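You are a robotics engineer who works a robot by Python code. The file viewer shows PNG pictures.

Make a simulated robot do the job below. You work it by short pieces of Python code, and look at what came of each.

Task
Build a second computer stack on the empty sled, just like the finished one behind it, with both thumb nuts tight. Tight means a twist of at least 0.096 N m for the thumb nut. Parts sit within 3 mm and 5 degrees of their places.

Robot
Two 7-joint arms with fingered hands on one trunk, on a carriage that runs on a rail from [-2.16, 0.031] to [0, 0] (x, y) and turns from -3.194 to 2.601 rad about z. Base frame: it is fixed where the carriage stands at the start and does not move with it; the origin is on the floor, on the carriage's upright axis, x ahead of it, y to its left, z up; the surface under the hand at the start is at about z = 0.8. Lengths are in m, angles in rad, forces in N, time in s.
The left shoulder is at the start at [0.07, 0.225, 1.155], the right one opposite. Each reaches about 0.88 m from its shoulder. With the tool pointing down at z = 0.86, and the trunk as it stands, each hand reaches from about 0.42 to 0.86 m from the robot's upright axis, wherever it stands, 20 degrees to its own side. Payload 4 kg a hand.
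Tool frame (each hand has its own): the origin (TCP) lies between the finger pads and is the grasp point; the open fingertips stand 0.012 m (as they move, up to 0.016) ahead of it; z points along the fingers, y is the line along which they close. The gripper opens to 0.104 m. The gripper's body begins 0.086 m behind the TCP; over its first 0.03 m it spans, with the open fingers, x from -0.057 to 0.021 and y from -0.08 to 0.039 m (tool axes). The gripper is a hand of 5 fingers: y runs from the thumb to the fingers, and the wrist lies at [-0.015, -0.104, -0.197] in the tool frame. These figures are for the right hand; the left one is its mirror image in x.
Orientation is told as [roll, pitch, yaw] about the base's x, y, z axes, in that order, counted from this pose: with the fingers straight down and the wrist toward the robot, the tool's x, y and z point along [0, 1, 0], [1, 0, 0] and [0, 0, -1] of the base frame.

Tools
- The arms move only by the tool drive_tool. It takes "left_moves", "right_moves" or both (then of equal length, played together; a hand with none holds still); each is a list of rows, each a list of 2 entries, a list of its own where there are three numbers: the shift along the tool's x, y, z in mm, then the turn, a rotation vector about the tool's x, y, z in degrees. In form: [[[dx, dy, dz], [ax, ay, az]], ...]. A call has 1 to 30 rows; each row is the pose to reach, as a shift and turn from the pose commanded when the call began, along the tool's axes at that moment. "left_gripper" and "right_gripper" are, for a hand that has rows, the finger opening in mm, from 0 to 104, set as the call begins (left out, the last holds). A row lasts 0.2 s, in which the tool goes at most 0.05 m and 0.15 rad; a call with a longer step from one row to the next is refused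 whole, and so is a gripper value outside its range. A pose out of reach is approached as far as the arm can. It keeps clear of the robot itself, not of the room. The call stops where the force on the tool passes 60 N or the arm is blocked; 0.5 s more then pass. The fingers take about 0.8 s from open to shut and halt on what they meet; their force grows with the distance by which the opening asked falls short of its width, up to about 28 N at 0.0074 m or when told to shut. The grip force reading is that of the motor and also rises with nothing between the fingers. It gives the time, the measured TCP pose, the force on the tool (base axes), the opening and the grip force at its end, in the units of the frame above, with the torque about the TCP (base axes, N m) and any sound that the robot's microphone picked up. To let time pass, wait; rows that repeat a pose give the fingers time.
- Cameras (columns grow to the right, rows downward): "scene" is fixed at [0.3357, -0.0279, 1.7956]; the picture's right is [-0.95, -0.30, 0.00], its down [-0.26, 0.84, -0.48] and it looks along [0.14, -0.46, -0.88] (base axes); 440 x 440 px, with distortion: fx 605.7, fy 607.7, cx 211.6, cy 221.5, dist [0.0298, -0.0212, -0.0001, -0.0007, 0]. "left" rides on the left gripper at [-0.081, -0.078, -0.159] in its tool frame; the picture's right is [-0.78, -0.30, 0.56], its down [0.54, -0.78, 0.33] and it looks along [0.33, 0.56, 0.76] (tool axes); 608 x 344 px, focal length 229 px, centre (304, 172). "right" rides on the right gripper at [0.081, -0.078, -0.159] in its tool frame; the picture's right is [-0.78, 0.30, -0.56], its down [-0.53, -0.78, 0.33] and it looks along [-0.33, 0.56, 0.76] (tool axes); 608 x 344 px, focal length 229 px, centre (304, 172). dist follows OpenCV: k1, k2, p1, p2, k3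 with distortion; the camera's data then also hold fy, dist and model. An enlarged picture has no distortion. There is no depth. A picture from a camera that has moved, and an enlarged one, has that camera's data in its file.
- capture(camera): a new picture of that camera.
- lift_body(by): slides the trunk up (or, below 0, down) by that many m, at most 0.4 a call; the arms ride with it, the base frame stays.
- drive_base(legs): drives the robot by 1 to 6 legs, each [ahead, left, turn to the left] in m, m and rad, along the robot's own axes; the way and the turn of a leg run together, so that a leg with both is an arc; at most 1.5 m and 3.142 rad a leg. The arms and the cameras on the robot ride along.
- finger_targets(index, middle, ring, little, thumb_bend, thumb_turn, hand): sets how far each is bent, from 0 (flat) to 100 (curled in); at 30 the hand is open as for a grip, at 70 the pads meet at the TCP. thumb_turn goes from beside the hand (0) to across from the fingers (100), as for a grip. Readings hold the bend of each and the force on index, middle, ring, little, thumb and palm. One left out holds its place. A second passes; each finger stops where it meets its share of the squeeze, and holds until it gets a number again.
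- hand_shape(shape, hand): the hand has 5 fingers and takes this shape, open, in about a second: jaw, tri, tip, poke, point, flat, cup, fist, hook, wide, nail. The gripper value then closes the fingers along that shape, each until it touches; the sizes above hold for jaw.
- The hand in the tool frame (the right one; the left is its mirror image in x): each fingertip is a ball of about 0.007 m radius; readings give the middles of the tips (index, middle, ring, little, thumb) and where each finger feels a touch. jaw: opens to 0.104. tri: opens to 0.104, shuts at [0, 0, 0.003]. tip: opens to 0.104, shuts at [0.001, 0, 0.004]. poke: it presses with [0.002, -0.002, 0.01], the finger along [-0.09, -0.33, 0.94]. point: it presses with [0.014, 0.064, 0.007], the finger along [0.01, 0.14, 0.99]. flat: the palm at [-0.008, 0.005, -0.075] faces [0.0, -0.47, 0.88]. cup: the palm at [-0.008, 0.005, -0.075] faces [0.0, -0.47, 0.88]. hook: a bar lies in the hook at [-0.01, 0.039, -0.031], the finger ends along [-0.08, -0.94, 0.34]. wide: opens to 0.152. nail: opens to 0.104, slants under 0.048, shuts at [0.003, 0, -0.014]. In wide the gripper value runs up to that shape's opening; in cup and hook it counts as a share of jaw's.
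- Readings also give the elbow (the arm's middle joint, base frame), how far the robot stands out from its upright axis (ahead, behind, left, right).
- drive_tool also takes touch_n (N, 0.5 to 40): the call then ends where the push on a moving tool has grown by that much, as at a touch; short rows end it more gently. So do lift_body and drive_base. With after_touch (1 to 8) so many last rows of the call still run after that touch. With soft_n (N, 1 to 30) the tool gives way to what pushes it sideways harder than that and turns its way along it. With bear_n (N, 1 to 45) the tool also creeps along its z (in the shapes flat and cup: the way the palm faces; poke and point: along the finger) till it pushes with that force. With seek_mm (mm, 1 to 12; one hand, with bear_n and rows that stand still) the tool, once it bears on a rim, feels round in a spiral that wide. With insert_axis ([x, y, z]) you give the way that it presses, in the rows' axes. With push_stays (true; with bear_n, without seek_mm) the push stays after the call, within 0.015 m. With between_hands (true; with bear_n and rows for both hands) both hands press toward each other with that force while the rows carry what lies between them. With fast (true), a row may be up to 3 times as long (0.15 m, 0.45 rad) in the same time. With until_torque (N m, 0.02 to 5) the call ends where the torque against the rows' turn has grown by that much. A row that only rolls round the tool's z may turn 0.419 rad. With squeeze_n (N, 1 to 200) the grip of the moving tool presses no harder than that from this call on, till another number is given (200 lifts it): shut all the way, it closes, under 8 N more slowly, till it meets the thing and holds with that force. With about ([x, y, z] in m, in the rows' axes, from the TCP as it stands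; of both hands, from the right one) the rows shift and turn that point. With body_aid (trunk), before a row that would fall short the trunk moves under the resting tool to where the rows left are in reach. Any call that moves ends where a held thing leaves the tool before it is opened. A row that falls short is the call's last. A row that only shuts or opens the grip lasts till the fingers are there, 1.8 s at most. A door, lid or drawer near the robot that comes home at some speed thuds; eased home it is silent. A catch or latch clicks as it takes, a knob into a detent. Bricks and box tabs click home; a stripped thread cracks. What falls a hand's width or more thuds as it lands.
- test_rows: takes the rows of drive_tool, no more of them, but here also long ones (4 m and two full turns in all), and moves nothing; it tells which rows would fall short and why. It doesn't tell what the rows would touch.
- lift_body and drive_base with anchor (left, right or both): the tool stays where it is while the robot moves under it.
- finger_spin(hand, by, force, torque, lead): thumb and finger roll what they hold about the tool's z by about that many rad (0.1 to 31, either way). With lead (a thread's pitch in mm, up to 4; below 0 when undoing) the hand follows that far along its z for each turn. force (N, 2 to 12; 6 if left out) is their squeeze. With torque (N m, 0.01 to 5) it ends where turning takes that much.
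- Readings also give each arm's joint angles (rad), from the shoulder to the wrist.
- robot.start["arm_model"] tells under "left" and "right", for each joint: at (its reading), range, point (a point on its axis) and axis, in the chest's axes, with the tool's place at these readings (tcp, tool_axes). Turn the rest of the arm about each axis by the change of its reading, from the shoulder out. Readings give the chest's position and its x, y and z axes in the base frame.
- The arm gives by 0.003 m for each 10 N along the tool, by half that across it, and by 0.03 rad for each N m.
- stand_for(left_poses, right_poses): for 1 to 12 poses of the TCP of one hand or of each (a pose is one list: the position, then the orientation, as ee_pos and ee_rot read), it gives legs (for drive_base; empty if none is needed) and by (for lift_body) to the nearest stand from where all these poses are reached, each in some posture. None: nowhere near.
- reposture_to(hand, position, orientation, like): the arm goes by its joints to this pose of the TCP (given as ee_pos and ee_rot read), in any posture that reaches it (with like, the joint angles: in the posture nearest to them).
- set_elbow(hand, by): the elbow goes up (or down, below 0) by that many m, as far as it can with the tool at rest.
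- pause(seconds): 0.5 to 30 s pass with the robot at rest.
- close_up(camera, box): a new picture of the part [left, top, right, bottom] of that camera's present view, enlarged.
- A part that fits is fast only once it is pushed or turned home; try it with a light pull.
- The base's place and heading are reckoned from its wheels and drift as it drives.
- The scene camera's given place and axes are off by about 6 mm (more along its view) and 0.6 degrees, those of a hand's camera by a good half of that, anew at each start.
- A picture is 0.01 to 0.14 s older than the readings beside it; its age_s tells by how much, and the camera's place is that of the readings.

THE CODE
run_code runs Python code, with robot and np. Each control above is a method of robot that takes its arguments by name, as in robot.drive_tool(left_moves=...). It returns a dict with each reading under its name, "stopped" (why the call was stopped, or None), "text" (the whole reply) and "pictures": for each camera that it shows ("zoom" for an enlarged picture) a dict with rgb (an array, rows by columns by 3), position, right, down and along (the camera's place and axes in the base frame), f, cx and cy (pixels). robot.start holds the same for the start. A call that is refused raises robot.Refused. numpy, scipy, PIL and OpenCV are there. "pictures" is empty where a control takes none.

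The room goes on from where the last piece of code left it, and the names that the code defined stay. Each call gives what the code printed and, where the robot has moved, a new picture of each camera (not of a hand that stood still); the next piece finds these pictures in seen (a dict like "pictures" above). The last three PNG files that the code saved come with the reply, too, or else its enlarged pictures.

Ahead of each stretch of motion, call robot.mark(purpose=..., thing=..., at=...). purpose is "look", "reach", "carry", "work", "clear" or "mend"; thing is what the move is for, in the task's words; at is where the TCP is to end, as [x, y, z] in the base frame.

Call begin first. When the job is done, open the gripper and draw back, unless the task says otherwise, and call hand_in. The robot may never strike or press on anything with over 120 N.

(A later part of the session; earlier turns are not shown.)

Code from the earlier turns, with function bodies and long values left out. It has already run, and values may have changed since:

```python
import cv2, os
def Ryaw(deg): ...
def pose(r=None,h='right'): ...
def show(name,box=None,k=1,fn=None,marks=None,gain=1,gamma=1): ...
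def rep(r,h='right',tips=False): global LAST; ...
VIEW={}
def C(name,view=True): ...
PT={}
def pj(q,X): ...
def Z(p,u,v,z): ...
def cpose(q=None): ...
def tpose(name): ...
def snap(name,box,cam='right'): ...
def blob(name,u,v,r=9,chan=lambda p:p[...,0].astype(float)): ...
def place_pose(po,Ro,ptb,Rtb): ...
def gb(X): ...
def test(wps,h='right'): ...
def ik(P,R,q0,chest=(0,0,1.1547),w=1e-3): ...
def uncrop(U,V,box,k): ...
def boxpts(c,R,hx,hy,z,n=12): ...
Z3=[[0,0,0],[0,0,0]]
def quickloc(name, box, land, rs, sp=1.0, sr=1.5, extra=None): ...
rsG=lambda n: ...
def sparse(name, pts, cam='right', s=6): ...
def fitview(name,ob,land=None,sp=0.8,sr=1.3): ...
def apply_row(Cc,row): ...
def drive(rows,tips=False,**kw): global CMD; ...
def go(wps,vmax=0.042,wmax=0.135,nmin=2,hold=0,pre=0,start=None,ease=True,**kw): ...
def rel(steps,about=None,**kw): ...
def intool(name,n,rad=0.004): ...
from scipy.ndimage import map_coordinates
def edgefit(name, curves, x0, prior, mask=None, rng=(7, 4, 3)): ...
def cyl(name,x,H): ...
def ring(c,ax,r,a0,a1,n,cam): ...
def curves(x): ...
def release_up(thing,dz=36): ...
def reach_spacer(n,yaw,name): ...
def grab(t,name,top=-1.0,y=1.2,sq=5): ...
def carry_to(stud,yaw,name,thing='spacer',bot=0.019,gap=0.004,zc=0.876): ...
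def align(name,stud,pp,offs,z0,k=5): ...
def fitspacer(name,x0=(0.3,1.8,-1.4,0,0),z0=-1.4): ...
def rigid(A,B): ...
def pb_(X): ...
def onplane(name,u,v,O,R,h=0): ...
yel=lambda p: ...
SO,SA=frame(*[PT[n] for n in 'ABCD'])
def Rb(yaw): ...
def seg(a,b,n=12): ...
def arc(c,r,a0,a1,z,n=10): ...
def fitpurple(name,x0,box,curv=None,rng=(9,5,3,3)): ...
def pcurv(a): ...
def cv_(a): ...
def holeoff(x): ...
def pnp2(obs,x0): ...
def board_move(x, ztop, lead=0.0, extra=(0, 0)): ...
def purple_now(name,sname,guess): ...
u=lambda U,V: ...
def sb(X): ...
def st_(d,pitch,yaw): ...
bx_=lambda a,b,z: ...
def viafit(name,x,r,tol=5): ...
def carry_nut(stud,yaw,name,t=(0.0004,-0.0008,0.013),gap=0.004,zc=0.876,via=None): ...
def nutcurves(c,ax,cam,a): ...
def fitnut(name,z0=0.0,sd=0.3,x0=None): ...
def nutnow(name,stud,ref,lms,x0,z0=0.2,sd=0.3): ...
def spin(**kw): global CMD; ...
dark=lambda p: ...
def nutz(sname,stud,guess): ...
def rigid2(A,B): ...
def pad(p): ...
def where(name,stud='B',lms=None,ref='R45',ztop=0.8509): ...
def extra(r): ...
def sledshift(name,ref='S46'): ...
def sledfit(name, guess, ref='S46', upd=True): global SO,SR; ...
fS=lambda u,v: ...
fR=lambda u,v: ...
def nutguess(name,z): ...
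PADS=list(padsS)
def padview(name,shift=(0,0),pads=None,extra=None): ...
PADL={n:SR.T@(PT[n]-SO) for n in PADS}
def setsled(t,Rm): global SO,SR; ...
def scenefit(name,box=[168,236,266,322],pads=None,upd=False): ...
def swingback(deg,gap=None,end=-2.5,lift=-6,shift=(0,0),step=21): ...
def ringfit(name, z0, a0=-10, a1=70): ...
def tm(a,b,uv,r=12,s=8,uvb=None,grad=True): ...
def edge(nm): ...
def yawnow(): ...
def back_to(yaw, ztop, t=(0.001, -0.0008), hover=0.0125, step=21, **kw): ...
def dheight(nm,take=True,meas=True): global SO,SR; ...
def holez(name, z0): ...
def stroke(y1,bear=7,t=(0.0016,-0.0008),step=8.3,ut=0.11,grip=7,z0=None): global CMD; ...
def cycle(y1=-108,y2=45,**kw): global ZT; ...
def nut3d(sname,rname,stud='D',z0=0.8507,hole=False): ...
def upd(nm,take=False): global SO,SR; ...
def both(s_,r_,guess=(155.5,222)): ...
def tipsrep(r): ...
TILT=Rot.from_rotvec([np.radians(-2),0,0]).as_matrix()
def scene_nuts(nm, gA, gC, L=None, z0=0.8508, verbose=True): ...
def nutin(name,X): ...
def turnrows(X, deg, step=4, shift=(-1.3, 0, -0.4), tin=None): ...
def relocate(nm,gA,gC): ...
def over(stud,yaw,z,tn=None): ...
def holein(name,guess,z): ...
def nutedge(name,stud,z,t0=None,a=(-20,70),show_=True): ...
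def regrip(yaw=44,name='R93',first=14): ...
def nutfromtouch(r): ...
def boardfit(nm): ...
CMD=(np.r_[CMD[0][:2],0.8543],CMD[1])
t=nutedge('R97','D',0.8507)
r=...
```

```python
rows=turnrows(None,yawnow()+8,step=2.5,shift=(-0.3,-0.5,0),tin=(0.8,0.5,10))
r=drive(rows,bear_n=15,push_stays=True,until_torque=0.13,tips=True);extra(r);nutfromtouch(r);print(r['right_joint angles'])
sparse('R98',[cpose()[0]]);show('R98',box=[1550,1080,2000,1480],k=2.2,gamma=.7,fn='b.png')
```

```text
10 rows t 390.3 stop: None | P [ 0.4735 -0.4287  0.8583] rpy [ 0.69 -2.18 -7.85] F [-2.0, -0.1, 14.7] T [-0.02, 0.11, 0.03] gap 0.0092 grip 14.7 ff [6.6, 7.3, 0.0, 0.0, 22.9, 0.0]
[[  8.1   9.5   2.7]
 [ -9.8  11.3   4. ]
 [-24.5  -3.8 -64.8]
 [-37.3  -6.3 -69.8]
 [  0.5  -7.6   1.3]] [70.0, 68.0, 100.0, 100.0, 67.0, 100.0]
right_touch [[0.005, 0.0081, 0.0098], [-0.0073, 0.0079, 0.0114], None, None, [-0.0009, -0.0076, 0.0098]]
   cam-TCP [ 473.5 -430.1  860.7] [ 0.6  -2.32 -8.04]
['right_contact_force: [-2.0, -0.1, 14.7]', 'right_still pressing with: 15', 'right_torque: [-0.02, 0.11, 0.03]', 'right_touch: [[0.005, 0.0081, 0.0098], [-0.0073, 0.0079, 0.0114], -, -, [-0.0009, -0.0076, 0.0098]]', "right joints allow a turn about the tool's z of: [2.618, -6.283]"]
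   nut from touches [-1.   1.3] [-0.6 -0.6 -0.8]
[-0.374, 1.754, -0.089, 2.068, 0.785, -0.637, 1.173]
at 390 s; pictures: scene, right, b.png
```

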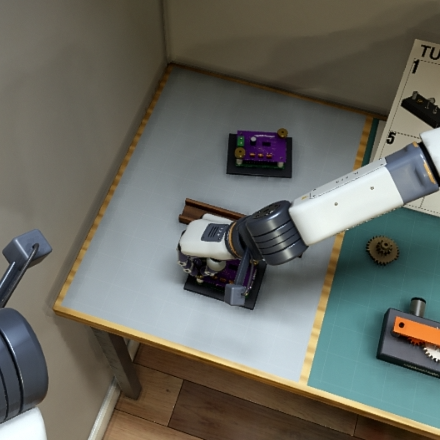

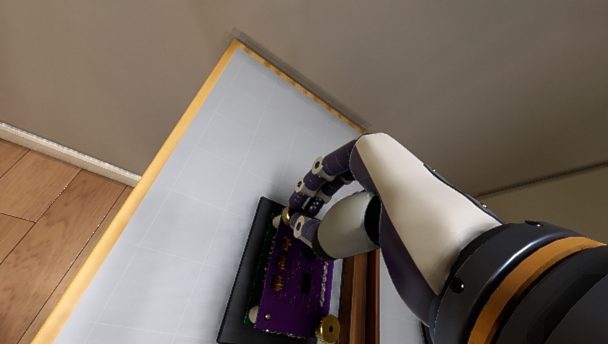

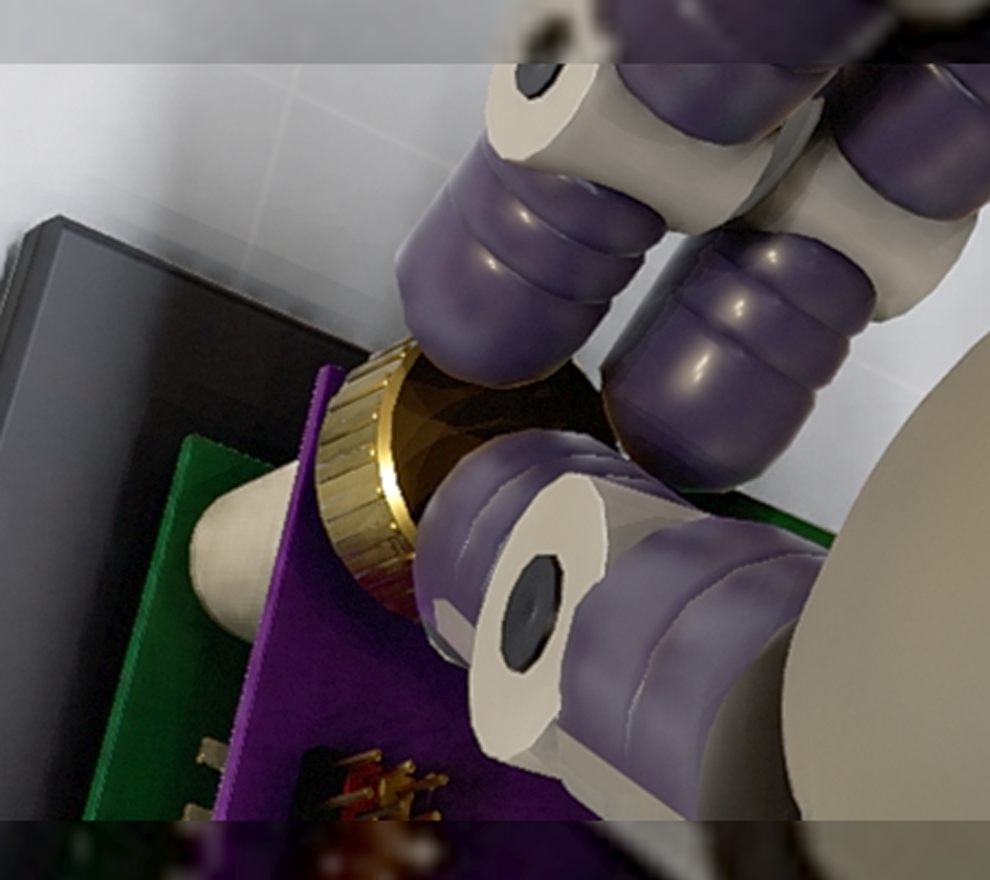

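```python
def regrip(yaw=45,name='R93',first=14,lift=12):
    global CMD
    r=drive([[[0,0,-lift*.55],[0,0,-3]],[[0,0,-lift],[0,0,-11]]],grip=first)
    assert not r['stopped']
    Pc,Rc=cpose();Pm,_=pose();CMD=((2*Pc+Pm+[0.0005,-0.0008,0.0004])/3+[0,0,0.0008],CMD[1])
    tg,Rs=over('D',yaw,0.8597,tn=(0.0003,0.0002))
    hi=tg.copy();hi[2]=0.867
    r=go([(hi,Ryaw(yaw-6)@TILT),(tg,Rs)],grip=23,hold=1,tips=True)
    P,R=padview(name);return nutedge(name,'D',0.8506)
t=regrip(name='R99')
snap('S99',[176,232,274,318],'scene');boardfit('S99');P,R=padview('R99');nut3d('S99','R99',hole=True)
print([tm('S96','S99',uv)[0] for uv in [(412,330),(465,466),(545,180),(464,154)]],tm('S96','S99',(144,232),r=9,s=4,grad=False))
t=nutedge('R99','D',0.8506)
```

```text
2 rows t 391.2 stop: None | P [ 0.472  -0.4306  0.8629] rpy [-0.11 -1.78  2.75] F [0.4, 0.2, -0.2] T [0.01, 0.0, 0.0] gap 0.0137 grip 0.1 ff [0.0, 0.0, 0.0, 0.0, 0.1, 0.0]
   err [-0.7 -0.5 -8.4] [-0.47  0.38 -0.25]   cam-TCP [ 472.4 -429.9  863.7] [-0.3  -1.99  2.74]
8 rows t 393.1 stop: None | P [ 0.4745 -0.4296  0.8586] rpy [ 0.11 -1.83 44.92] F [0.0, 0.5, 0.9] T [0.02, -0.05, 0.0] gap 0.0225 grip 0.1 ff [0.0, 0.0, 0.1, 0.0, 0.0, 0.1]
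[[  8.9  18.    3.8]
 [ -9.6  18.2   3.7]
 [-24.7  -7.  -54.9]
 [-35.   -8.5 -62.3]
 [  0.3 -18.8   3.4]] [61.0, 61.0, 95.0, 96.0, 62.0, 100.0]
   err [-0.5 -0.7 -0.6] [-0.01  0.02  0.06]   cam-TCP [ 473.3 -430.9  859.1] [ 0.   -1.98 45.06]
shift [-1  0] ['q1', 'q2', 'q3', 'q4', 'q5', 'q6', 'q7', 'q8', 'q9', 'q10', 'q11']
R99 11 landmarks, view [ 0.66 -0.11 -0.92 -0.09  0.6  -0.9 ] rms 0.92 {'q2': [-0.8, -1.6], 'q5': [1.5, -1.6], 'q7': [-1.8, 0.9]}
TCP [ 473.8 -431.2  858.1] [ 0.02 -1.95 45.  ]
edgefit 40 pts median err 0.25
R99 nut in tool [0.5  1.26 7.54] nut [ 474.6 -429.7  850.6] TCP [ 473.8 -431.2  858.1]
rot -0.34 res [[0.02, -0.04], [-0.13, 0.13], [0.09, 0.02], [-0.1, -0.02], [0.25, 0.03], [-0.06, -0.08], [-0.09, -0.01], [-0.04, -0.04], [-0.09, -0.04], [-0.04, -0.03], [0.05, 0.09], [0.15, 0.0]]
rot -0.34 res [[0.02, -0.04], [-0.13, 0.13], [0.09, 0.02], [-0.1, -0.02], [0.25, 0.03], [-0.06, -0.08], [-0.09, -0.01], [-0.04, -0.04], [-0.09, -0.04], [-0.04, -0.03], [0.05, 0.09], [0.15, 0.0]]
board centre - sled centre [-0.05  0.29  0.  ]
shift [-2 -1] ['q1', 'q2', 'q3', 'q4', 'q5', 'q6', 'q7', 'q8', 'q9', 'q10', 'q11']
R99 11 landmarks, view [ 0.66 -0.21 -0.88 -0.17  0.59 -0.18] rms 0.93 {'q2': [-0.9, -1.8], 'q5': [1.6, -1.4], 'q7': [-1.8, 1.0]}
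TCP [ 473.8 -431.2  858.1] [ 0.02 -1.95 45.05]
edgefit 37 pts median err 0.12
edgefit 40 pts median err 0.26
S99 R99 nut top [ 474.82 -429.83  850.37] [0.06, 0.06]
[array([ 0.0471, -0.3121]), array([-0.0681, -0.0187]), array([-0.0248, -0.0999]), array([-0.1241,  0.0299])] (array([0.0092, 0.1085]), 0.9917498230934143)
edgefit 40 pts median err 0.24
R99 nut in tool [0.48 1.28 7.58] nut [ 474.6 -429.8  850.6] TCP [ 473.8 -431.2  858.1]
at 393 s; pictures: scene, right, o0.png
```

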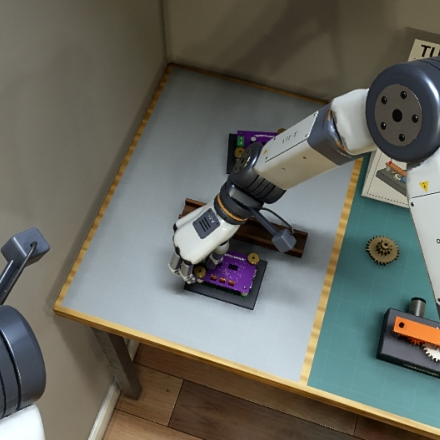

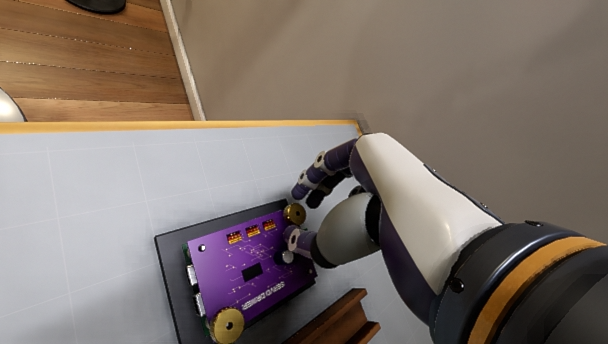

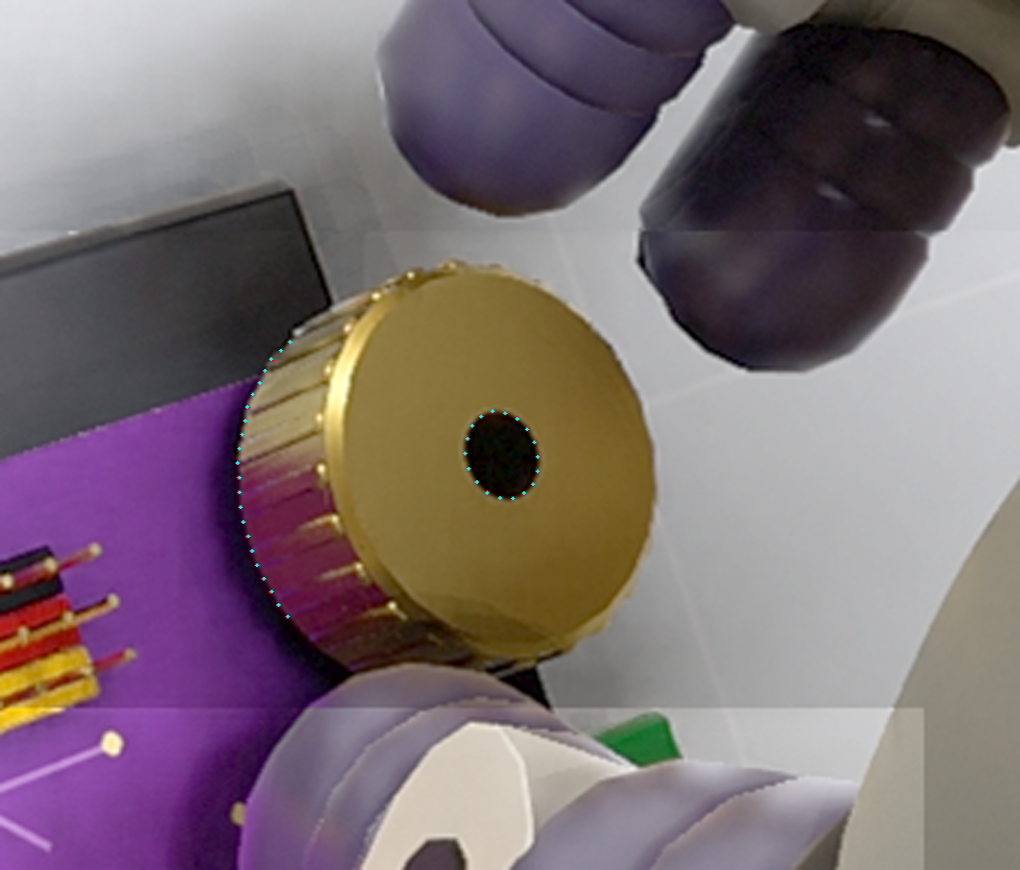

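```python
def tristroke(y1=-8,shift=(0,0,0),ut=0.13):
    r=drive([[list(shift),[0,0,0]]]*3,grip=5,squeeze_n=20,tips=True)
    if not all(r['right_touch'][i] is not None for i in (0,1,4)): print('not all touch');return r
    c=nutfromtouch(r)
    rows=[Z3]*3+turnrows(None,yawnow()-y1,step=2.5,shift=(0,0,0),tin=(c[0]-0.3,c[1]-0.6,10))
    r=drive(rows,bear_n=15,push_stays=True,until_torque=ut,tips=True);extra(r)
    if all(r['right_touch'][i] is not None for i in (0,1,4)): nutfromtouch(r)
    print(r['right_joint angles']);return r
r=tristroke()
```

```text
3 rows t 394.6 stop: None | P [ 0.4739 -0.429   0.8598] rpy [ 0.17 -2.01 44.81] F [0.6, 1.1, 3.4] T [0.04, 0.01, 0.01] gap 0.0064 grip 10.4 ff [5.0, 3.4, 0.0, 0.0, 5.9, 0.2]
[[  7.6   8.1   3.9]
 [ -9.2  11.8   3.4]
 [-24.8  -5.4 -60.5]
 [-35.8  -7.3 -66.4]
 [  1.   -7.5   1.5]] [70.0, 66.0, 98.0, 99.0, 68.0, 100.0]
right_touch [[0.006, 0.0081, 0.01], [-0.0045, 0.0095, 0.012], None, None, [-0.0015, -0.0079, 0.0104]]
   err [-0.2 -0.1 -0.1] [ 0.18  0.02 -0.19]   cam-TCP [ 473.8 -430.6  859.1] [ 0.15 -2.11 44.82]
   nut from touches [-0.3  1.2] [-0.3 -0.3 -0.6]
25 rows t 400.0 stop: None | P [ 0.474  -0.4261  0.8595] rpy [ 0.11 -1.89 -8.02] F [-3.4, -2.2, 14.4] T [-0.03, 0.15, 0.04] gap 0.0069 grip 7.8 ff [4.1, 4.9, 0.0, 0.0, 21.9, 0.0]
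[[  7.7   6.7   2.6]
 [ -9.2  10.8   3.3]
 [-25.4  -5.2 -65.3]
 [-37.1  -5.9 -70.2]
 [ -2.1  -8.4   1.5]] [70.0, 67.0, 100.0, 100.0, 67.0, 100.0]
right_touch [[0.0045, 0.0069, 0.0108], [-0.0053, 0.0092, 0.0107], None, None, [-0.0016, -0.0092, 0.0087]]
   cam-TCP [ 473.3 -427.9  860.2] [-0.06 -1.87 -7.98]
['right_contact_force: [-3.4, -2.2, 14.4]', 'right_still pressing with: 15', 'right_torque: [-0.03, 0.15, 0.04]', 'right_touch: [[0.0045, 0.0069, 0.0108], [-0.0053, 0.0092, 0.0107], -, -, [-0.0016, -0.0092, 0.0087]]', "right joints allow a turn about the tool's z of: [2.443, -0.349]"]
   nut from touches [-2.4  0.2] [-0.1 -0.2 -0.3]
[-0.429, 1.73, -0.012, 2.07, 0.794, -0.677, 1.147]
at 400 s; pictures: scene, right
```

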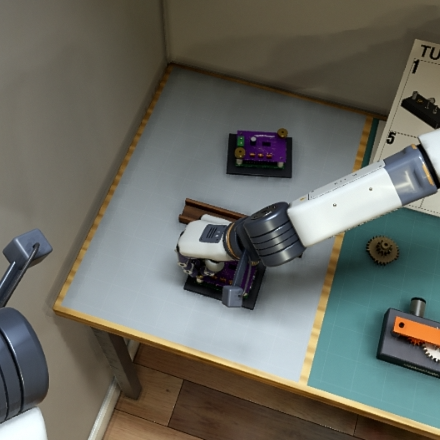

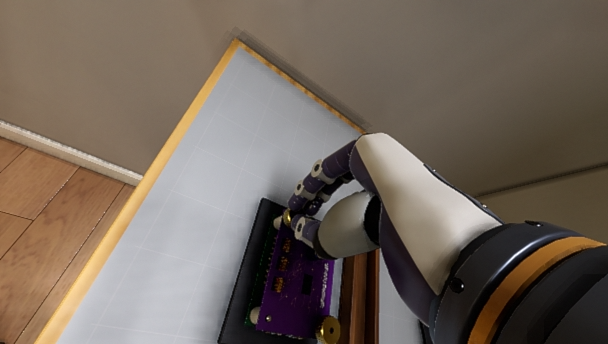

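```python
t=regrip(name='R100')
snap('S100',[176,232,274,318],'scene');boardfit('S100');P,R=padview('R100');X=nut3d('S100','R100',hole=True)
print([tm('S99','S100',uv)[0] for uv in [(412,330),(465,466),(545,180),(464,154)]],tm('S99','S100',(144,232),r=9,s=4,grad=False))
t=nutedge('R100','D',0.8505)
def knurl(name,stud='D',z=0.8506,X=None):
    # phase of the knurl (degrees, base frame) from the pattern on its side
    P,R=tpose(name);q=C(name);t=nutedge(name,stud,z,show_=False);c=P+R@t*1e-3
    a0=np.degrees(np.arctan2(*(q['position']-c)[[1,0]]));a=np.radians(a0+np.arange(-50,50,.25))
    im=q['rgb'].astype(float).mean(2);s=0
    for dz in np.arange(.002,.0081,.001):
        uv=pj(q,c+np.c_[.01*np.cos(a),.01*np.sin(a),-dz+0*a]);s=s+map_coordinates(im,uv[:,::-1].T,order=1)
    from scipy.ndimage import gaussian_filter1d as gf
    s=(s-gf(s,20))/gf(s,20);w=np.hanning(len(a))
    best=max(range(16,40),key=lambda n:abs((w*s*np.exp(-1j*n*a)).sum()))
    return best,{n:round(float(np.degrees(-np.angle((w*s*np.exp(-1j*n*a)).sum())/n)%(360/n)),1) for n in (24,)}
for nm in ['R89','R93','R96','R97','R99','R100']: print(nm,knurl(nm))
```

```text
2 rows t 400.9 stop: None | P [ 0.4732 -0.4292  0.8634] rpy [-0.17 -1.55  2.98] F [-0.2, 0.2, 0.6] T [-0.01, 0.01, -0.04] gap 0.0132 grip 0.1 ff [0.0, 0.0, 0.0, 0.0, 0.0, 0.0]
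   err [-0.6 -3.2 -8.8] [ 0.16  0.35 -0.15]   cam-TCP [ 472.2 -431.1  863.1] [-0.24 -1.49  2.87]
8 rows t 403.0 stop: None | P [ 0.475  -0.426   0.8596] rpy [ 0.11 -2.01 44.98] F [-0.6, 0.4, -0.2] T [0.0, 0.0, 0.0] gap 0.0213 grip 0.0 ff [0.0, 0.0, 0.1, 0.0, 0.0, 0.0]
[[  8.9  17.4   4.1]
 [ -9.6  18.2   3.5]
 [-25.   -6.6 -55.1]
 [-35.7  -9.  -61.8]
 [  0.1 -20.3   3.1]] [61.0, 61.0, 95.0, 96.0, 62.0, 100.0]
   err [1.7 2.4 0.5] [ 0.02 -0.01 -0.05]   cam-TCP [ 476.2 -428.1  860.3] [ 0.01 -2.02 44.95]
shift [10 -3] ['q1', 'q2', 'q3', 'q4', 'q5', 'q6', 'q7', 'q8', 'q9', 'q10', 'q11', 'q12']
R100 12 landmarks, view [-0.81  0.12 -0.93  0.04  0.93 -0.1 ] rms 0.97 {'q5': [1.5, -1.2], 'q7': [-2.0, 1.1], 'q12': [1.7, -0.6]}
TCP [ 475.3 -428.   859.3] [ 0.05 -1.98 44.94]
edgefit 40 pts median err 0.24
R100 nut in tool [-0.66 -2.27  8.62] nut [ 474.3 -429.8  850.6] TCP [ 475.3 -428.   859.3]
rot -0.72 res [[0.12, -0.23], [0.08, -0.14], [0.03, -0.09], [0.0, 0.05], [0.31, 0.1], [0.06, 0.03], [-0.07, 0.03], [-0.09, -0.13], [-0.0, -0.19], [0.02, -0.14], [-0.08, -0.01], [-0.37, 0.72]]
rot -0.38 res [[0.02, -0.01], [-0.02, 0.01], [-0.07, -0.02], [-0.1, 0.0], [0.24, 0.05], [0.03, -0.04], [-0.08, 0.03], [-0.03, -0.02], [0.01, -0.04], [-0.05, -0.03], [0.05, 0.07]]
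board centre - sled centre [0.2  0.38 0.  ]
shift [ 8 -1] ['q1', 'q2', 'q3', 'q4', 'q5', 'q6', 'q7', 'q8', 'q9', 'q10', 'q11', 'q12']
R100 12 landmarks, view [-0.56  0.22 -0.91  0.12  0.84 -0.33] rms 0.96 {'q5': [1.5, -1.3], 'q7': [-2.0, 1.0], 'q12': [1.7, -0.5]}
TCP [ 475.5 -427.9  859.3] [ 0.05 -1.99 44.93]
edgefit 40 pts median err 0.15
edgefit 40 pts median err 0.22
S100 R100 nut top [ 474.8  -429.77  850.37] [0.03, 0.03]
[array([-0.5868, -0.0707]), array([-0.0221, -0.0185]), array([-0.017 , -0.0387]), array([-0.0583,  0.0306])] (array([-0.0048,  0.0323]), 0.9614746570587158)
edgefit 40 pts median err 0.23
R100 nut in tool [-0.71 -2.22  8.75] nut [ 474.7 -429.7  850.5] TCP [ 475.5 -427.9  859.3]
edgefit 40 pts median err 0.21
R89 nut in tool [0.83 0.61 8.17] nut [ 474.7 -429.9  850.6] TCP [ 474.6 -431.1  858.7]
R89 (23, {24: 5.6})
edgefit 40 pts median err 0.25
R93 nut in tool [1.38 2.01 6.94] nut [ 475.2 -429.   850.6] TCP [ 474.5 -431.6  857.5]
R93 (23, {24: 12.4})
edgefit 40 pts median err 0.23
R96 nut in tool [0.34 3.06 2.6 ] nut [ 474.6 -429.8  850.6] TCP [ 472.6 -432.3  853.1]
R96 (22, {24: 2.2})
edgefit 40 pts median err 0.25
R97 nut in tool [1.72 2.26 6.08] nut [ 474.6 -429.8  850.6] TCP [ 474.1 -432.8  856.6]
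R97 (23, {24: 1.7})
edgefit 40 pts median err 0.24
R99 nut in tool [0.48 1.28 7.58] nut [ 474.6 -429.8  850.6] TCP [ 473.8 -431.2  858.1]
R99 (23, {24: 14.6})
edgefit 40 pts median err 0.24
R100 nut in tool [-0.66 -2.26  8.64] nut [ 474.6 -429.7  850.6] TCP [ 475.5 -427.9  859.3]
R100 (24, {24: 2.0})
at 403 s; pictures: scene, right, o0.png
```

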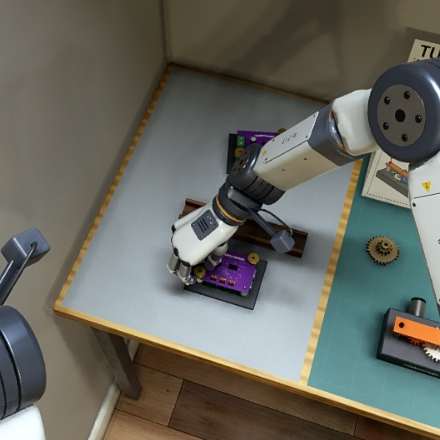

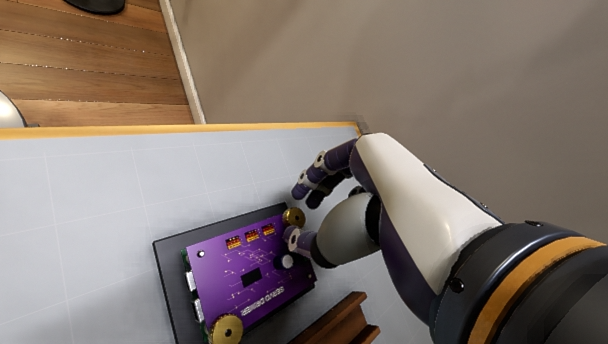

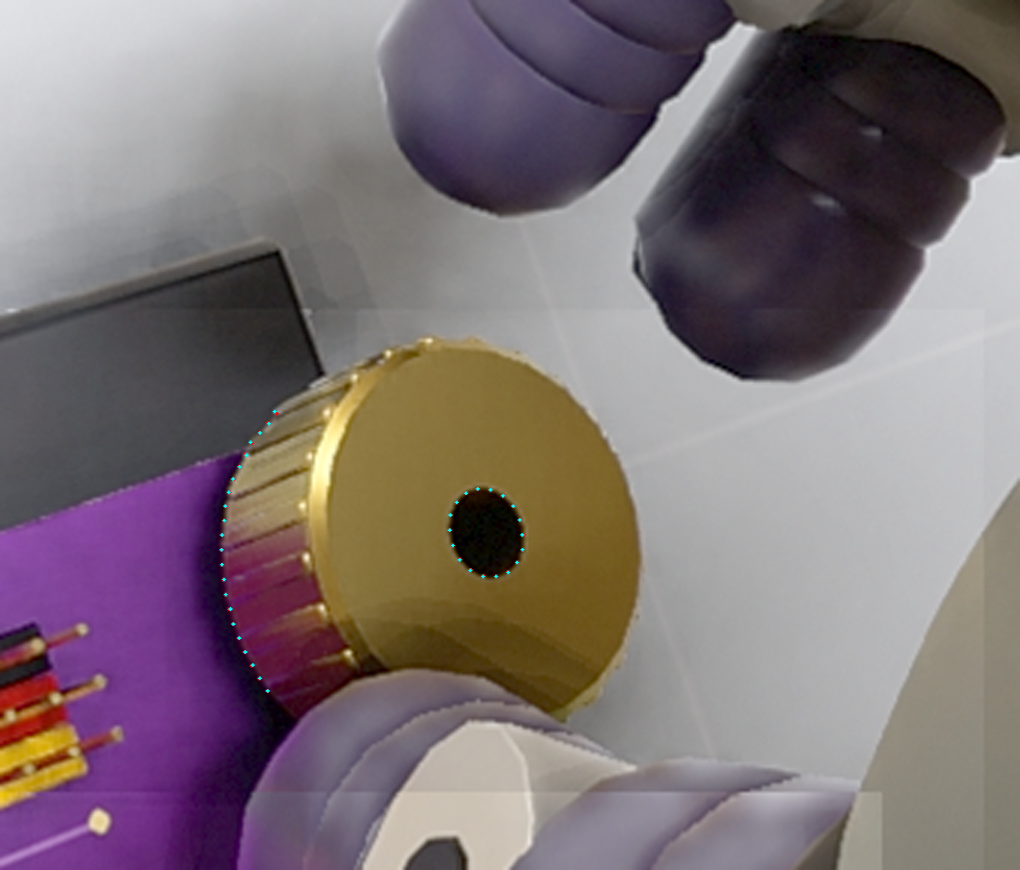

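```python
XD=np.array([0.4747,-0.42975,0.85045]);PT['D']=np.r_[XD[:2],0.8452]
Rs=Ryaw(34)@TILT;tg=XD-Rs@[0.0013,0.0010,0.0034]
print(tg,CMD[0])
r=go([(np.r_[tg[:2],0.858],Ryaw(37)@TILT),(tg,Rs)],hold=1,touch_n=4,tips=True)
P,R=padview('R101');t=nutedge('R101','D',0.85045)
```

```text
[ 0.4745 -0.4315  0.8538] [ 0.4746 -0.4296  0.8598]
3 rows t 404.0 stop: None | P [ 0.4756 -0.4298  0.8529] rpy [ 0.34 -1.89 34.03] F [0.8, 0.8, 0.6] T [0.0, -0.02, 0.02] gap 0.0213 grip 0.1 ff [0.0, 0.0, 0.0, 0.1, 0.0, 0.0]
[[  8.9  17.4   4.1]
 [ -9.6  18.2   3.5]
 [-25.   -6.6 -55.1]
 [-35.7  -9.  -61.8]
 [  0.1 -20.3   3.1]] [61.0, 61.0, 95.0, 96.0, 62.0, 100.0]
   err [ 1.4  0.3 -1.4] [0.17 0.14 0.05]   cam-TCP [ 475.7 -431.4  852. ] [ 0.22 -1.97 34.04]
shift [ 0 -1] ['q1', 'q2', 'q3', 'q4', 'q5', 'q6', 'q7', 'q8', 'q9', 'q10', 'q11']
R101 11 landmarks, view [ 0.07 -0.03  0.1  -0.28  0.45 -0.47] rms 0.94 {'q2': [-0.9, -1.7], 'q5': [1.0, -1.8], 'q7': [-1.8, 1.6]}
TCP [ 475.7 -431.5  852. ] [ 0.22 -1.94 34.01]
edgefit 40 pts median err 0.25
R101 nut in tool [ 2.05 -0.03  1.58] nut [ 474.6 -429.8  850.4] TCP [ 475.7 -431.5  852. ]
at 404 s; pictures: scene, right, o0.png
```

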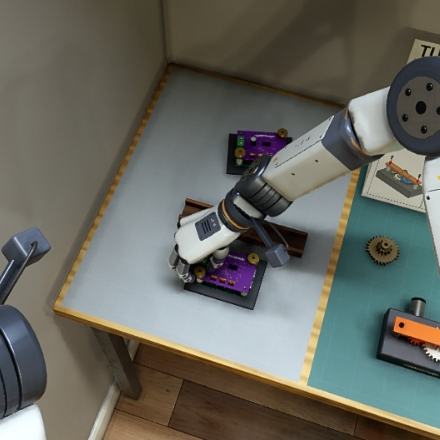

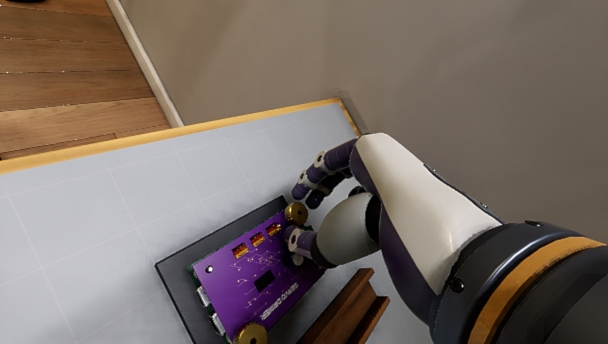

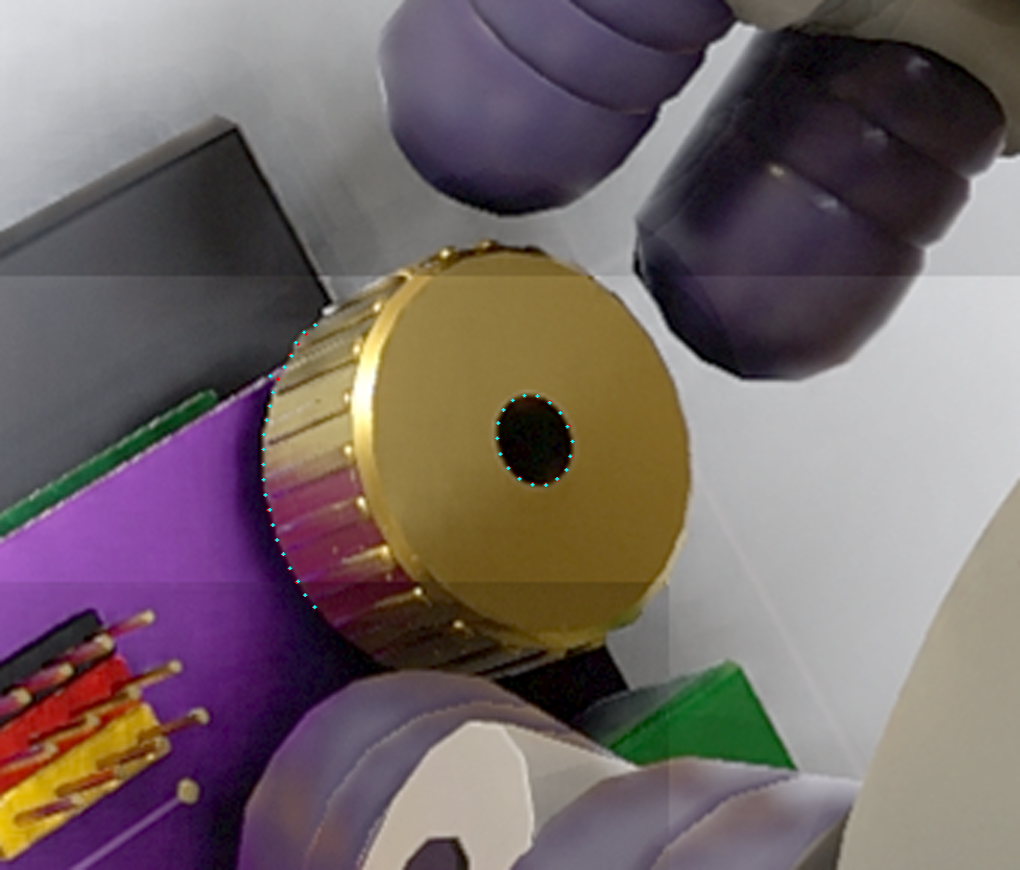

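```python
r=drive([[[0.2,-0.4,-1.0],[0,0,2.5]]]*4,grip=7,squeeze_n=20,tips=True)
P,R=padview('R102');t=nutedge('R102','D',0.85045)
ok=all(r['right_touch'][i] is not None for i in (0,1,4)) and P[2]>0.852
if ok:
    r=drive([Z3]*4,bear_n=9,push_stays=True,tips=True);extra(r)
    P,R=padview('R103');t=nutedge('R103','D',0.85045)
```

```text
4 rows t 405.2 stop: None | P [ 0.4742 -0.4299  0.8544] rpy [ 0.17 -1.83 31.51] F [-0.8, -1.7, -0.1] T [-0.01, -0.01, -0.02] gap 0.0118 grip 19.8 ff [8.6, 6.4, 0.0, 0.0, 17.5, 0.0]
[[  9.   12.9   4.2]
 [ -9.5   9.8   2.6]
 [-25.1  -6.6 -61.2]
 [-35.9  -7.9 -65.6]
 [  0.3 -13.2   2.4]] [66.0, 68.0, 99.0, 100.0, 65.0, 100.0]
right_touch [[0.0075, 0.0094, 0.0042], [-0.0062, 0.0079, 0.0054], None, None, [-0.0003, -0.0074, 0.0026]]
   err [ 0.3  0.5 -0.7] [-0.13  0.06  0.02]   cam-TCP [ 474.6 -431.1  853.4] [ 0.05 -1.87 31.53]
shift [-1 -3] ['q1', 'q2', 'q3', 'q4', 'q5', 'q6', 'q7', 'q8', 'q9', 'q10', 'q11']
R102 11 landmarks, view [ 0.26 -0.41 -0.32 -0.32  0.53 -0.31] rms 0.90 {'q2': [-1.2, -1.5], 'q5': [1.1, -1.7], 'q7': [-1.5, 1.6]}
TCP [ 474.7 -431.6  853. ] [ 0.05 -1.84 31.51]
edgefit 40 pts median err 0.24
R102 nut in tool [1.68 0.78 2.57] nut [ 474.6 -429.8  850.4] TCP [ 474.7 -431.6  853. ]
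4 rows t 406.2 stop: None | P [ 0.4756 -0.43    0.8523] rpy [-0.06 -2.12 31.46] F [-1.9, -4.9, 8.7] T [-0.02, -0.06, -0.02] gap 0.0118 grip 19.0 ff [10.6, 13.0, 0.0, 0.1, 20.6, 0.0]
[[  9.4  12.6   3.2]
 [ -9.4   9.5   1.8]
 [-24.8  -4.5 -65.3]
 [-37.3  -6.5 -69.4]
 [ -1.1 -13.5   3.3]] [66.0, 69.0, 100.0, 100.0, 65.0, 100.0]
right_touch [[0.0071, 0.0094, 0.0028], [-0.005, 0.0064, 0.0066], None, None, [0.0005, -0.0088, 0.0027]]
   cam-TCP [ 475.1 -432.3  852.1] [-0.23 -2.17 31.46]
['right_contact_force: [-1.9, -4.9, 8.7]', 'right_mean force: [-2.43, -4.53, 6.13]', 'right_still pressing with: 9', 'right_torque: [-0.02, -0.06, -0.02]', 'right_touch: [[0.0071, 0.0094, 0.0028], [-0.005, 0.0064, 0.0066], -, -, [0.0005, -0.0088, 0.0027]]', "right joints allow a turn about the tool's z of: [3.316, -6.283]"]
shift [3 5] ['q1', 'q2', 'q3', 'q4', 'q5', 'q6', 'q7', 'q8', 'q9', 'q10', 'q11']
R103 11 landmarks, view [ 0.38  0.43 -0.61 -0.16  0.68  2.49] rms 1.00 {'q2': [-1.5, -1.7], 'q7': [-1.5, 1.9], 'q11': [1.7, -0.6]}
TCP [ 475.5 -431.6  851.4] [-0.22 -2.14 31.61]
edgefit 40 pts median err 0.19
R103 nut in tool [2.34 0.11 0.97] nut [ 474.4 -429.6  850.4] TCP [ 475.5 -431.6  851.4]
at 406 s; pictures: scene, right, o0.png
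```

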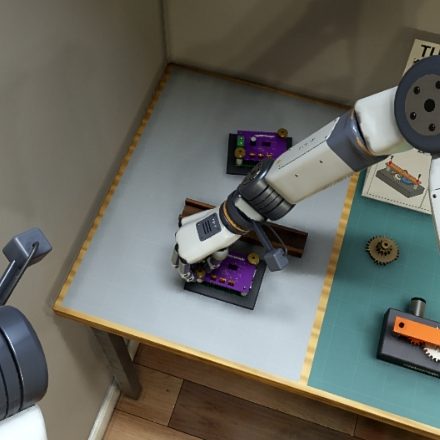

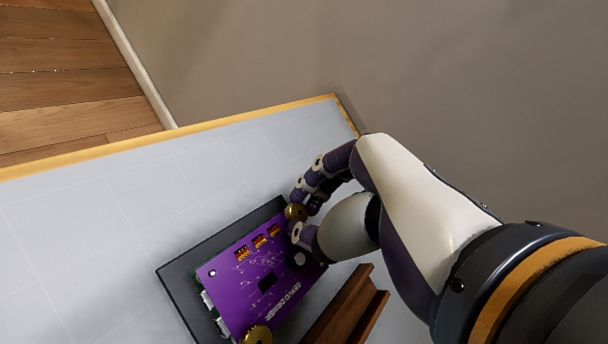

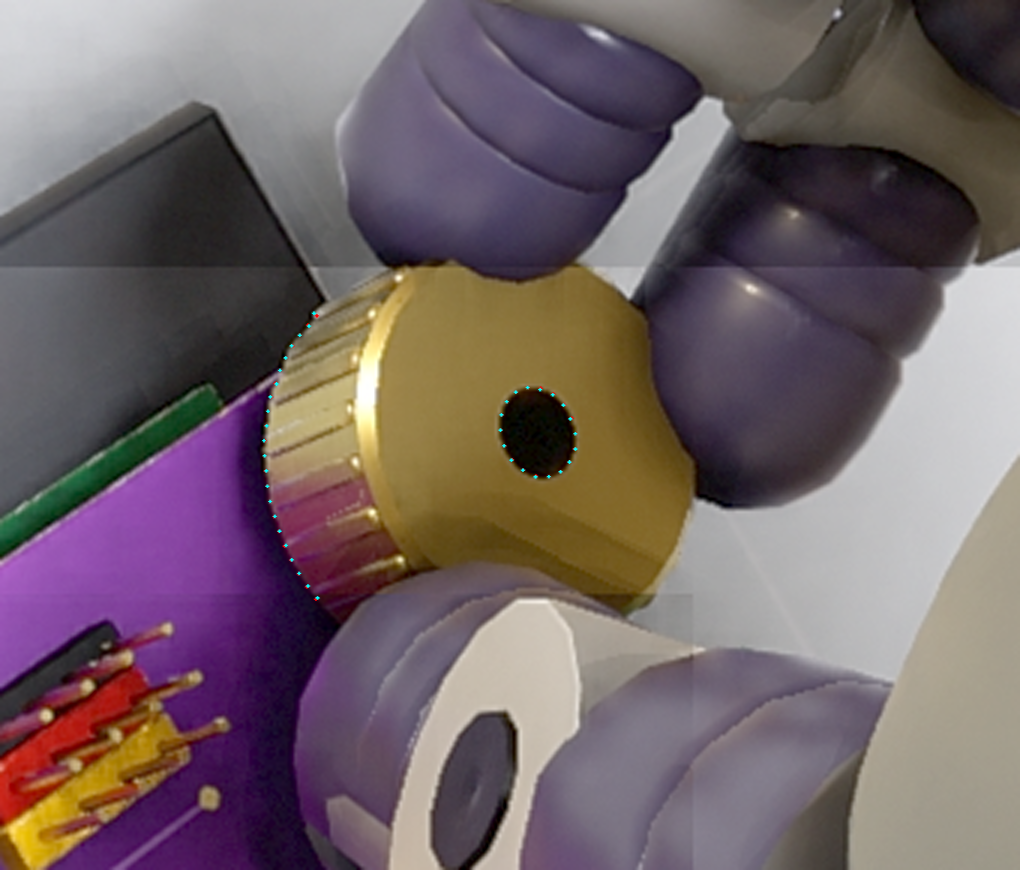

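```python
robot.mark(purpose='work',thing='near thumb nut',at=[0.4755,-0.4316,0.8525])
rows=turnrows(None,26,step=2.5,shift=(0,0,-1.3),tin=(2.2,0.4,3))
r=drive(rows,until_torque=0.13,tips=True); extra(r)
if all(r['right_touch'][i] is not None for i in (0,1,4)): nutfromtouch(r)
print(r['right_joint angles'])
snap('S101',[176,232,274,318],'scene')
for uv in [(412,330),(465,466),(545,180)]:
    try: print(tm('S100','S101',uv))
    except Exception as e: print(e)
```

```text
11 rows t 409.3 stop: stopped in row 11 (right hand): the torque grew by the amount asked; the commanded pose is now the measured one | P [ 0.474  -0.4281  0.8513] rpy [-0.06 -2.01  7.51] F [-3.5, -3.7, 2.5] T [-0.03, 0.0, 0.11] gap 0.0114 grip 16.9 ff [11.6, 5.5, 0.1, 0.1, 20.9, 0.1]
[[  9.2  12.3   2.8]
 [ -9.5  11.5   2.6]
 [-25.2  -4.2 -65.8]
 [-37.3  -6.5 -69.4]
 [ -3.2 -13.1   1.6]] [67.0, 68.0, 100.0, 100.0, 65.0, 100.0]
right_touch [[0.006, 0.0091, 0.0031], [-0.0058, 0.0066, 0.0039], None, None, [-0.0025, -0.0105, 0.0034]]
   cam-TCP [ 474.7 -430.2  852.1] [-0.19 -2.05  7.43]
['right_contact_force: [-3.5, -3.7, 2.5]', 'right_torque: [-0.03, 0.0, 0.11]', 'right_touch: [[0.006, 0.0091, 0.0031], [-0.0058, 0.0066, 0.0039], -, -, [-0.0025, -0.0105, 0.0034]]', "right joints allow a turn about the tool's z of: [2.793, -6.283]", 'stopped in row 11 (right hand): the torque grew by the amount asked; the commanded pose is now the measured one']
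   nut from touches [ 1.1 -0.4] [1.  0.1 1. ]
[-0.419, 1.911, -0.18, 1.995, 0.923, -0.302, 0.935]
(array([-0.3069,  2.8218]), 0.14767761528491974)
(array([-0.1758, -0.019 ]), 0.9983221888542175)
(array([-0.2135,  0.2384]), 0.9269165992736816)
at 409 s; pictures: scene, right, 1668_zoom.png, 1669_zoom.png, 1670_zoom.png
```

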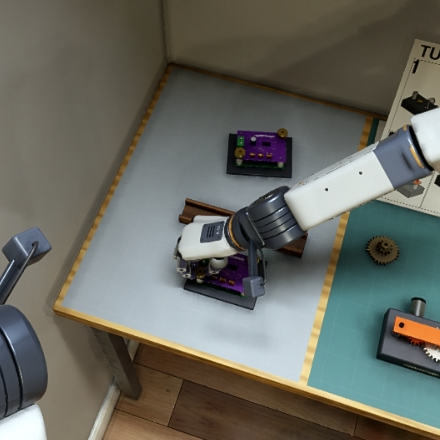

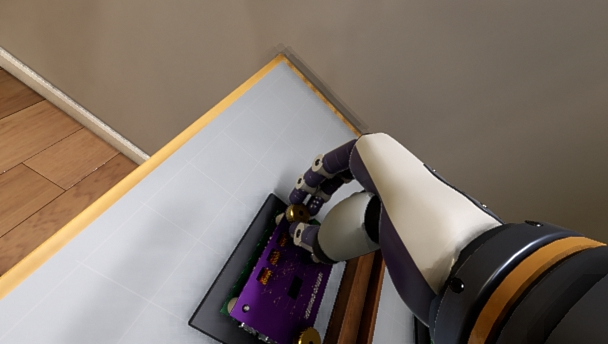

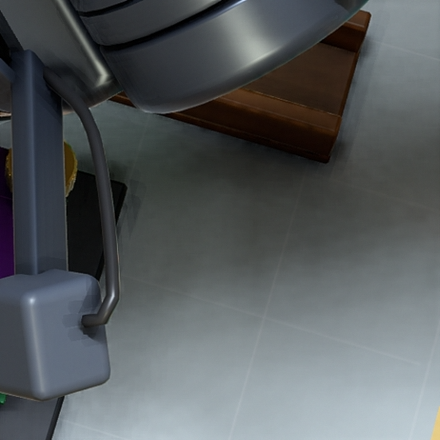

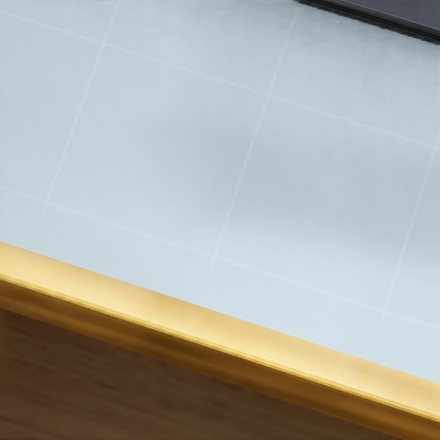

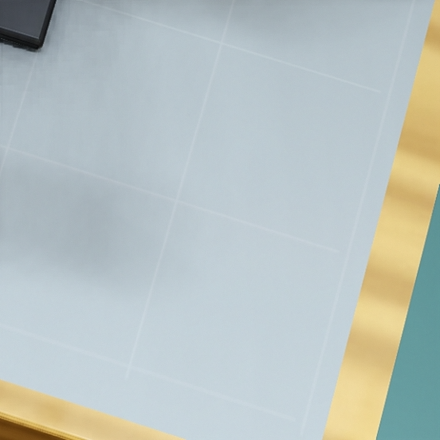

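```python
r=robot.pause(seconds=0.5); rep(r,'right',True); extra(r)
P,R=padview('R104')
```

```text
t 409.8 stop: None | P [ 0.474  -0.4281  0.8513] rpy [ 0.   -2.12  7.51] F [-3.3, -3.3, 3.6] T [-0.05, 0.01, 0.11] gap 0.0115 grip 16.7 ff [12.0, 5.3, 0.1, 0.1, 21.2, 0.0]
[[  9.2  12.3   2.8]
 [ -9.5  11.5   2.6]
 [-25.2  -4.2 -65.8]
 [-37.3  -6.5 -69.4]
 [ -3.2 -13.1   1.6]] [67.0, 68.0, 100.0, 100.0, 65.0, 100.0]
right_touch [[0.0059, 0.0093, 0.0032], [-0.0051, 0.0065, 0.0022], None, None, [-0.0012, -0.0108, 0.0023]]
['right_contact_force: [-3.3, -3.3, 3.6]', 'right_mean force: [-3.73, -3.18, 2.8]', 'right_torque: [-0.05, 0.01, 0.11]', 'right_touch: [[0.0059, 0.0093, 0.0032], [-0.0051, 0.0065, 0.0022], -, -, [-0.0012, -0.0108, 0.0023]]']
shift [-1 -3] ['q2', 'q3', 'q4', 'q5', 'q6', 'q7', 'q8', 'q9', 'q10', 'q11']
R104 10 landmarks, view [ 0.12 -0.68 -0.7  -0.41  0.51  0.22] rms 0.95 {'q2': [-1.7, -0.5], 'q5': [0.5, -1.7], 'q7': [-0.7, 2.6]}
TCP [ 474.7 -431.   851.3] [-0.22 -2.03  7.46]
at 410 s; pictures: scene, 1677_zoom.png, 1678_zoom.png, 1679_zoom.png
```

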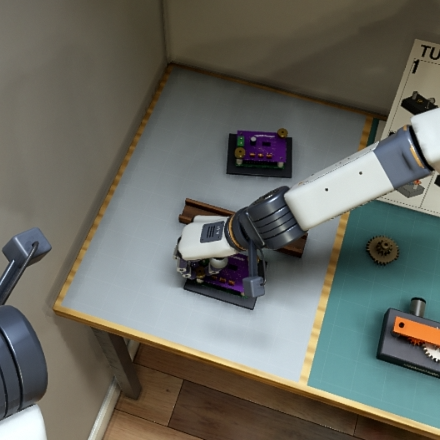

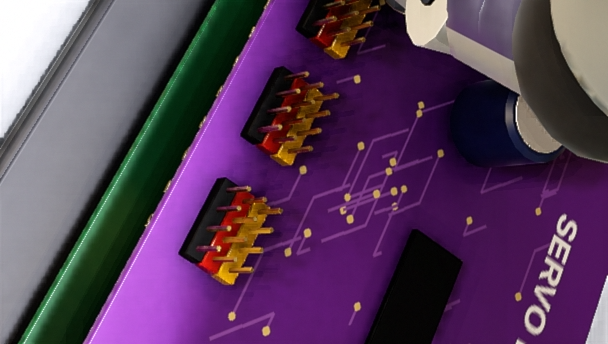

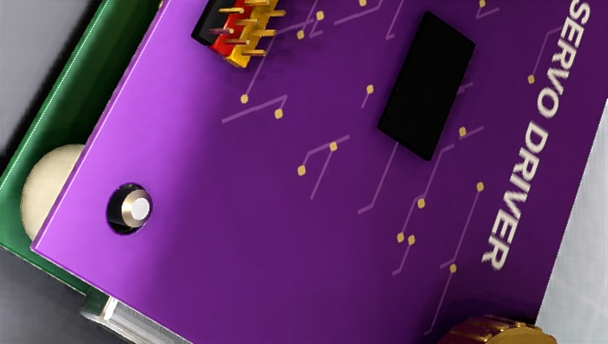

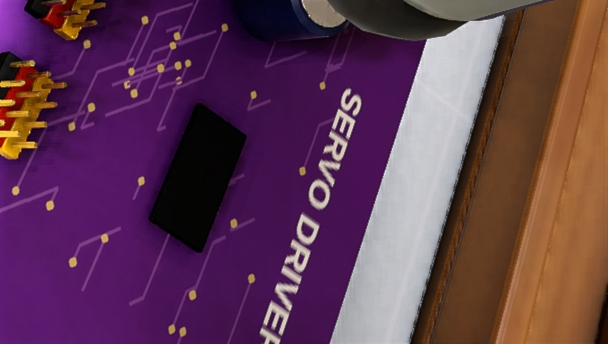

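```python
z=robot.close_up(camera='right',box=[270,190,340,260])
from PIL import Image
Image.fromarray(z['pictures']['zoom']['rgb']).save('zz1.png')
z2=robot.close_up(camera='right',box=[276,216,316,256])
Image.fromarray(z2['pictures']['zoom']['rgb']).save('zz2.png')
```

```text
at 410 s; pictures: zz1.png, zz2.png
```

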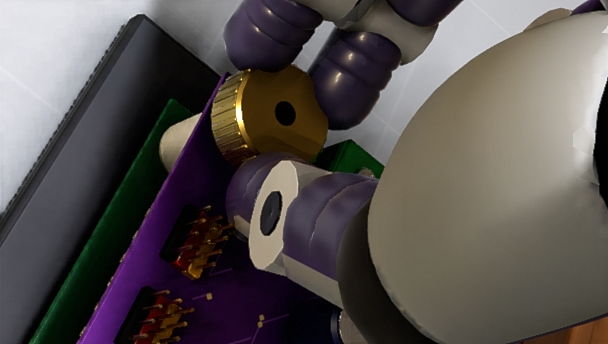

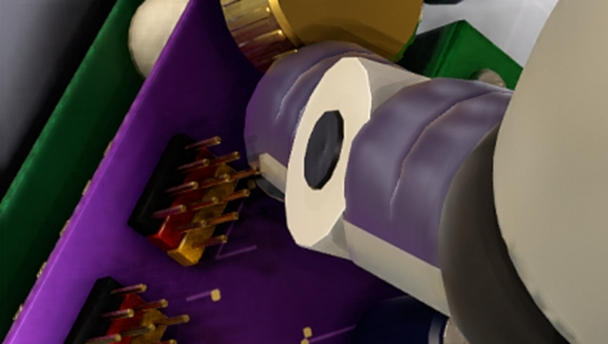

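```python
for nm in ['R100','R101','R102','R103','R104']:
    try: print(nm,knurl(nm))
    except Exception as e: print(nm,'ERR',repr(e))
```

```text
edgefit 40 pts median err 0.24
R100 nut in tool [-0.67 -2.26  8.64] nut [ 474.6 -429.7  850.6] TCP [ 475.5 -427.9  859.3]
R100 (24, {24: 2.0})
edgefit 40 pts median err 0.25
R101 nut in tool [ 2.12 -0.1   1.43] nut [ 474.5 -429.8  850.6] TCP [ 475.7 -431.5  852. ]
R101 (22, {24: 2.1})
edgefit 40 pts median err 0.23
R102 nut in tool [1.74 0.71 2.42] nut [ 474.5 -429.7  850.6] TCP [ 474.7 -431.6  853. ]
R102 (23, {24: 1.7})
edgefit 40 pts median err 0.21
R103 nut in tool [2.4  0.04 0.81] nut [ 474.3 -429.5  850.6] TCP [ 475.5 -431.6  851.4]
R103 (24, {24: 4.5})
edgefit 40 pts median err 0.20
R104 nut in tool [0.99 0.01 0.67] nut [ 474.6 -430.   850.6] TCP [ 474.7 -431.   851.3]
R104 (24, {24: 6.4})
at 410 s; pictures: none, as the robot has not moved
```

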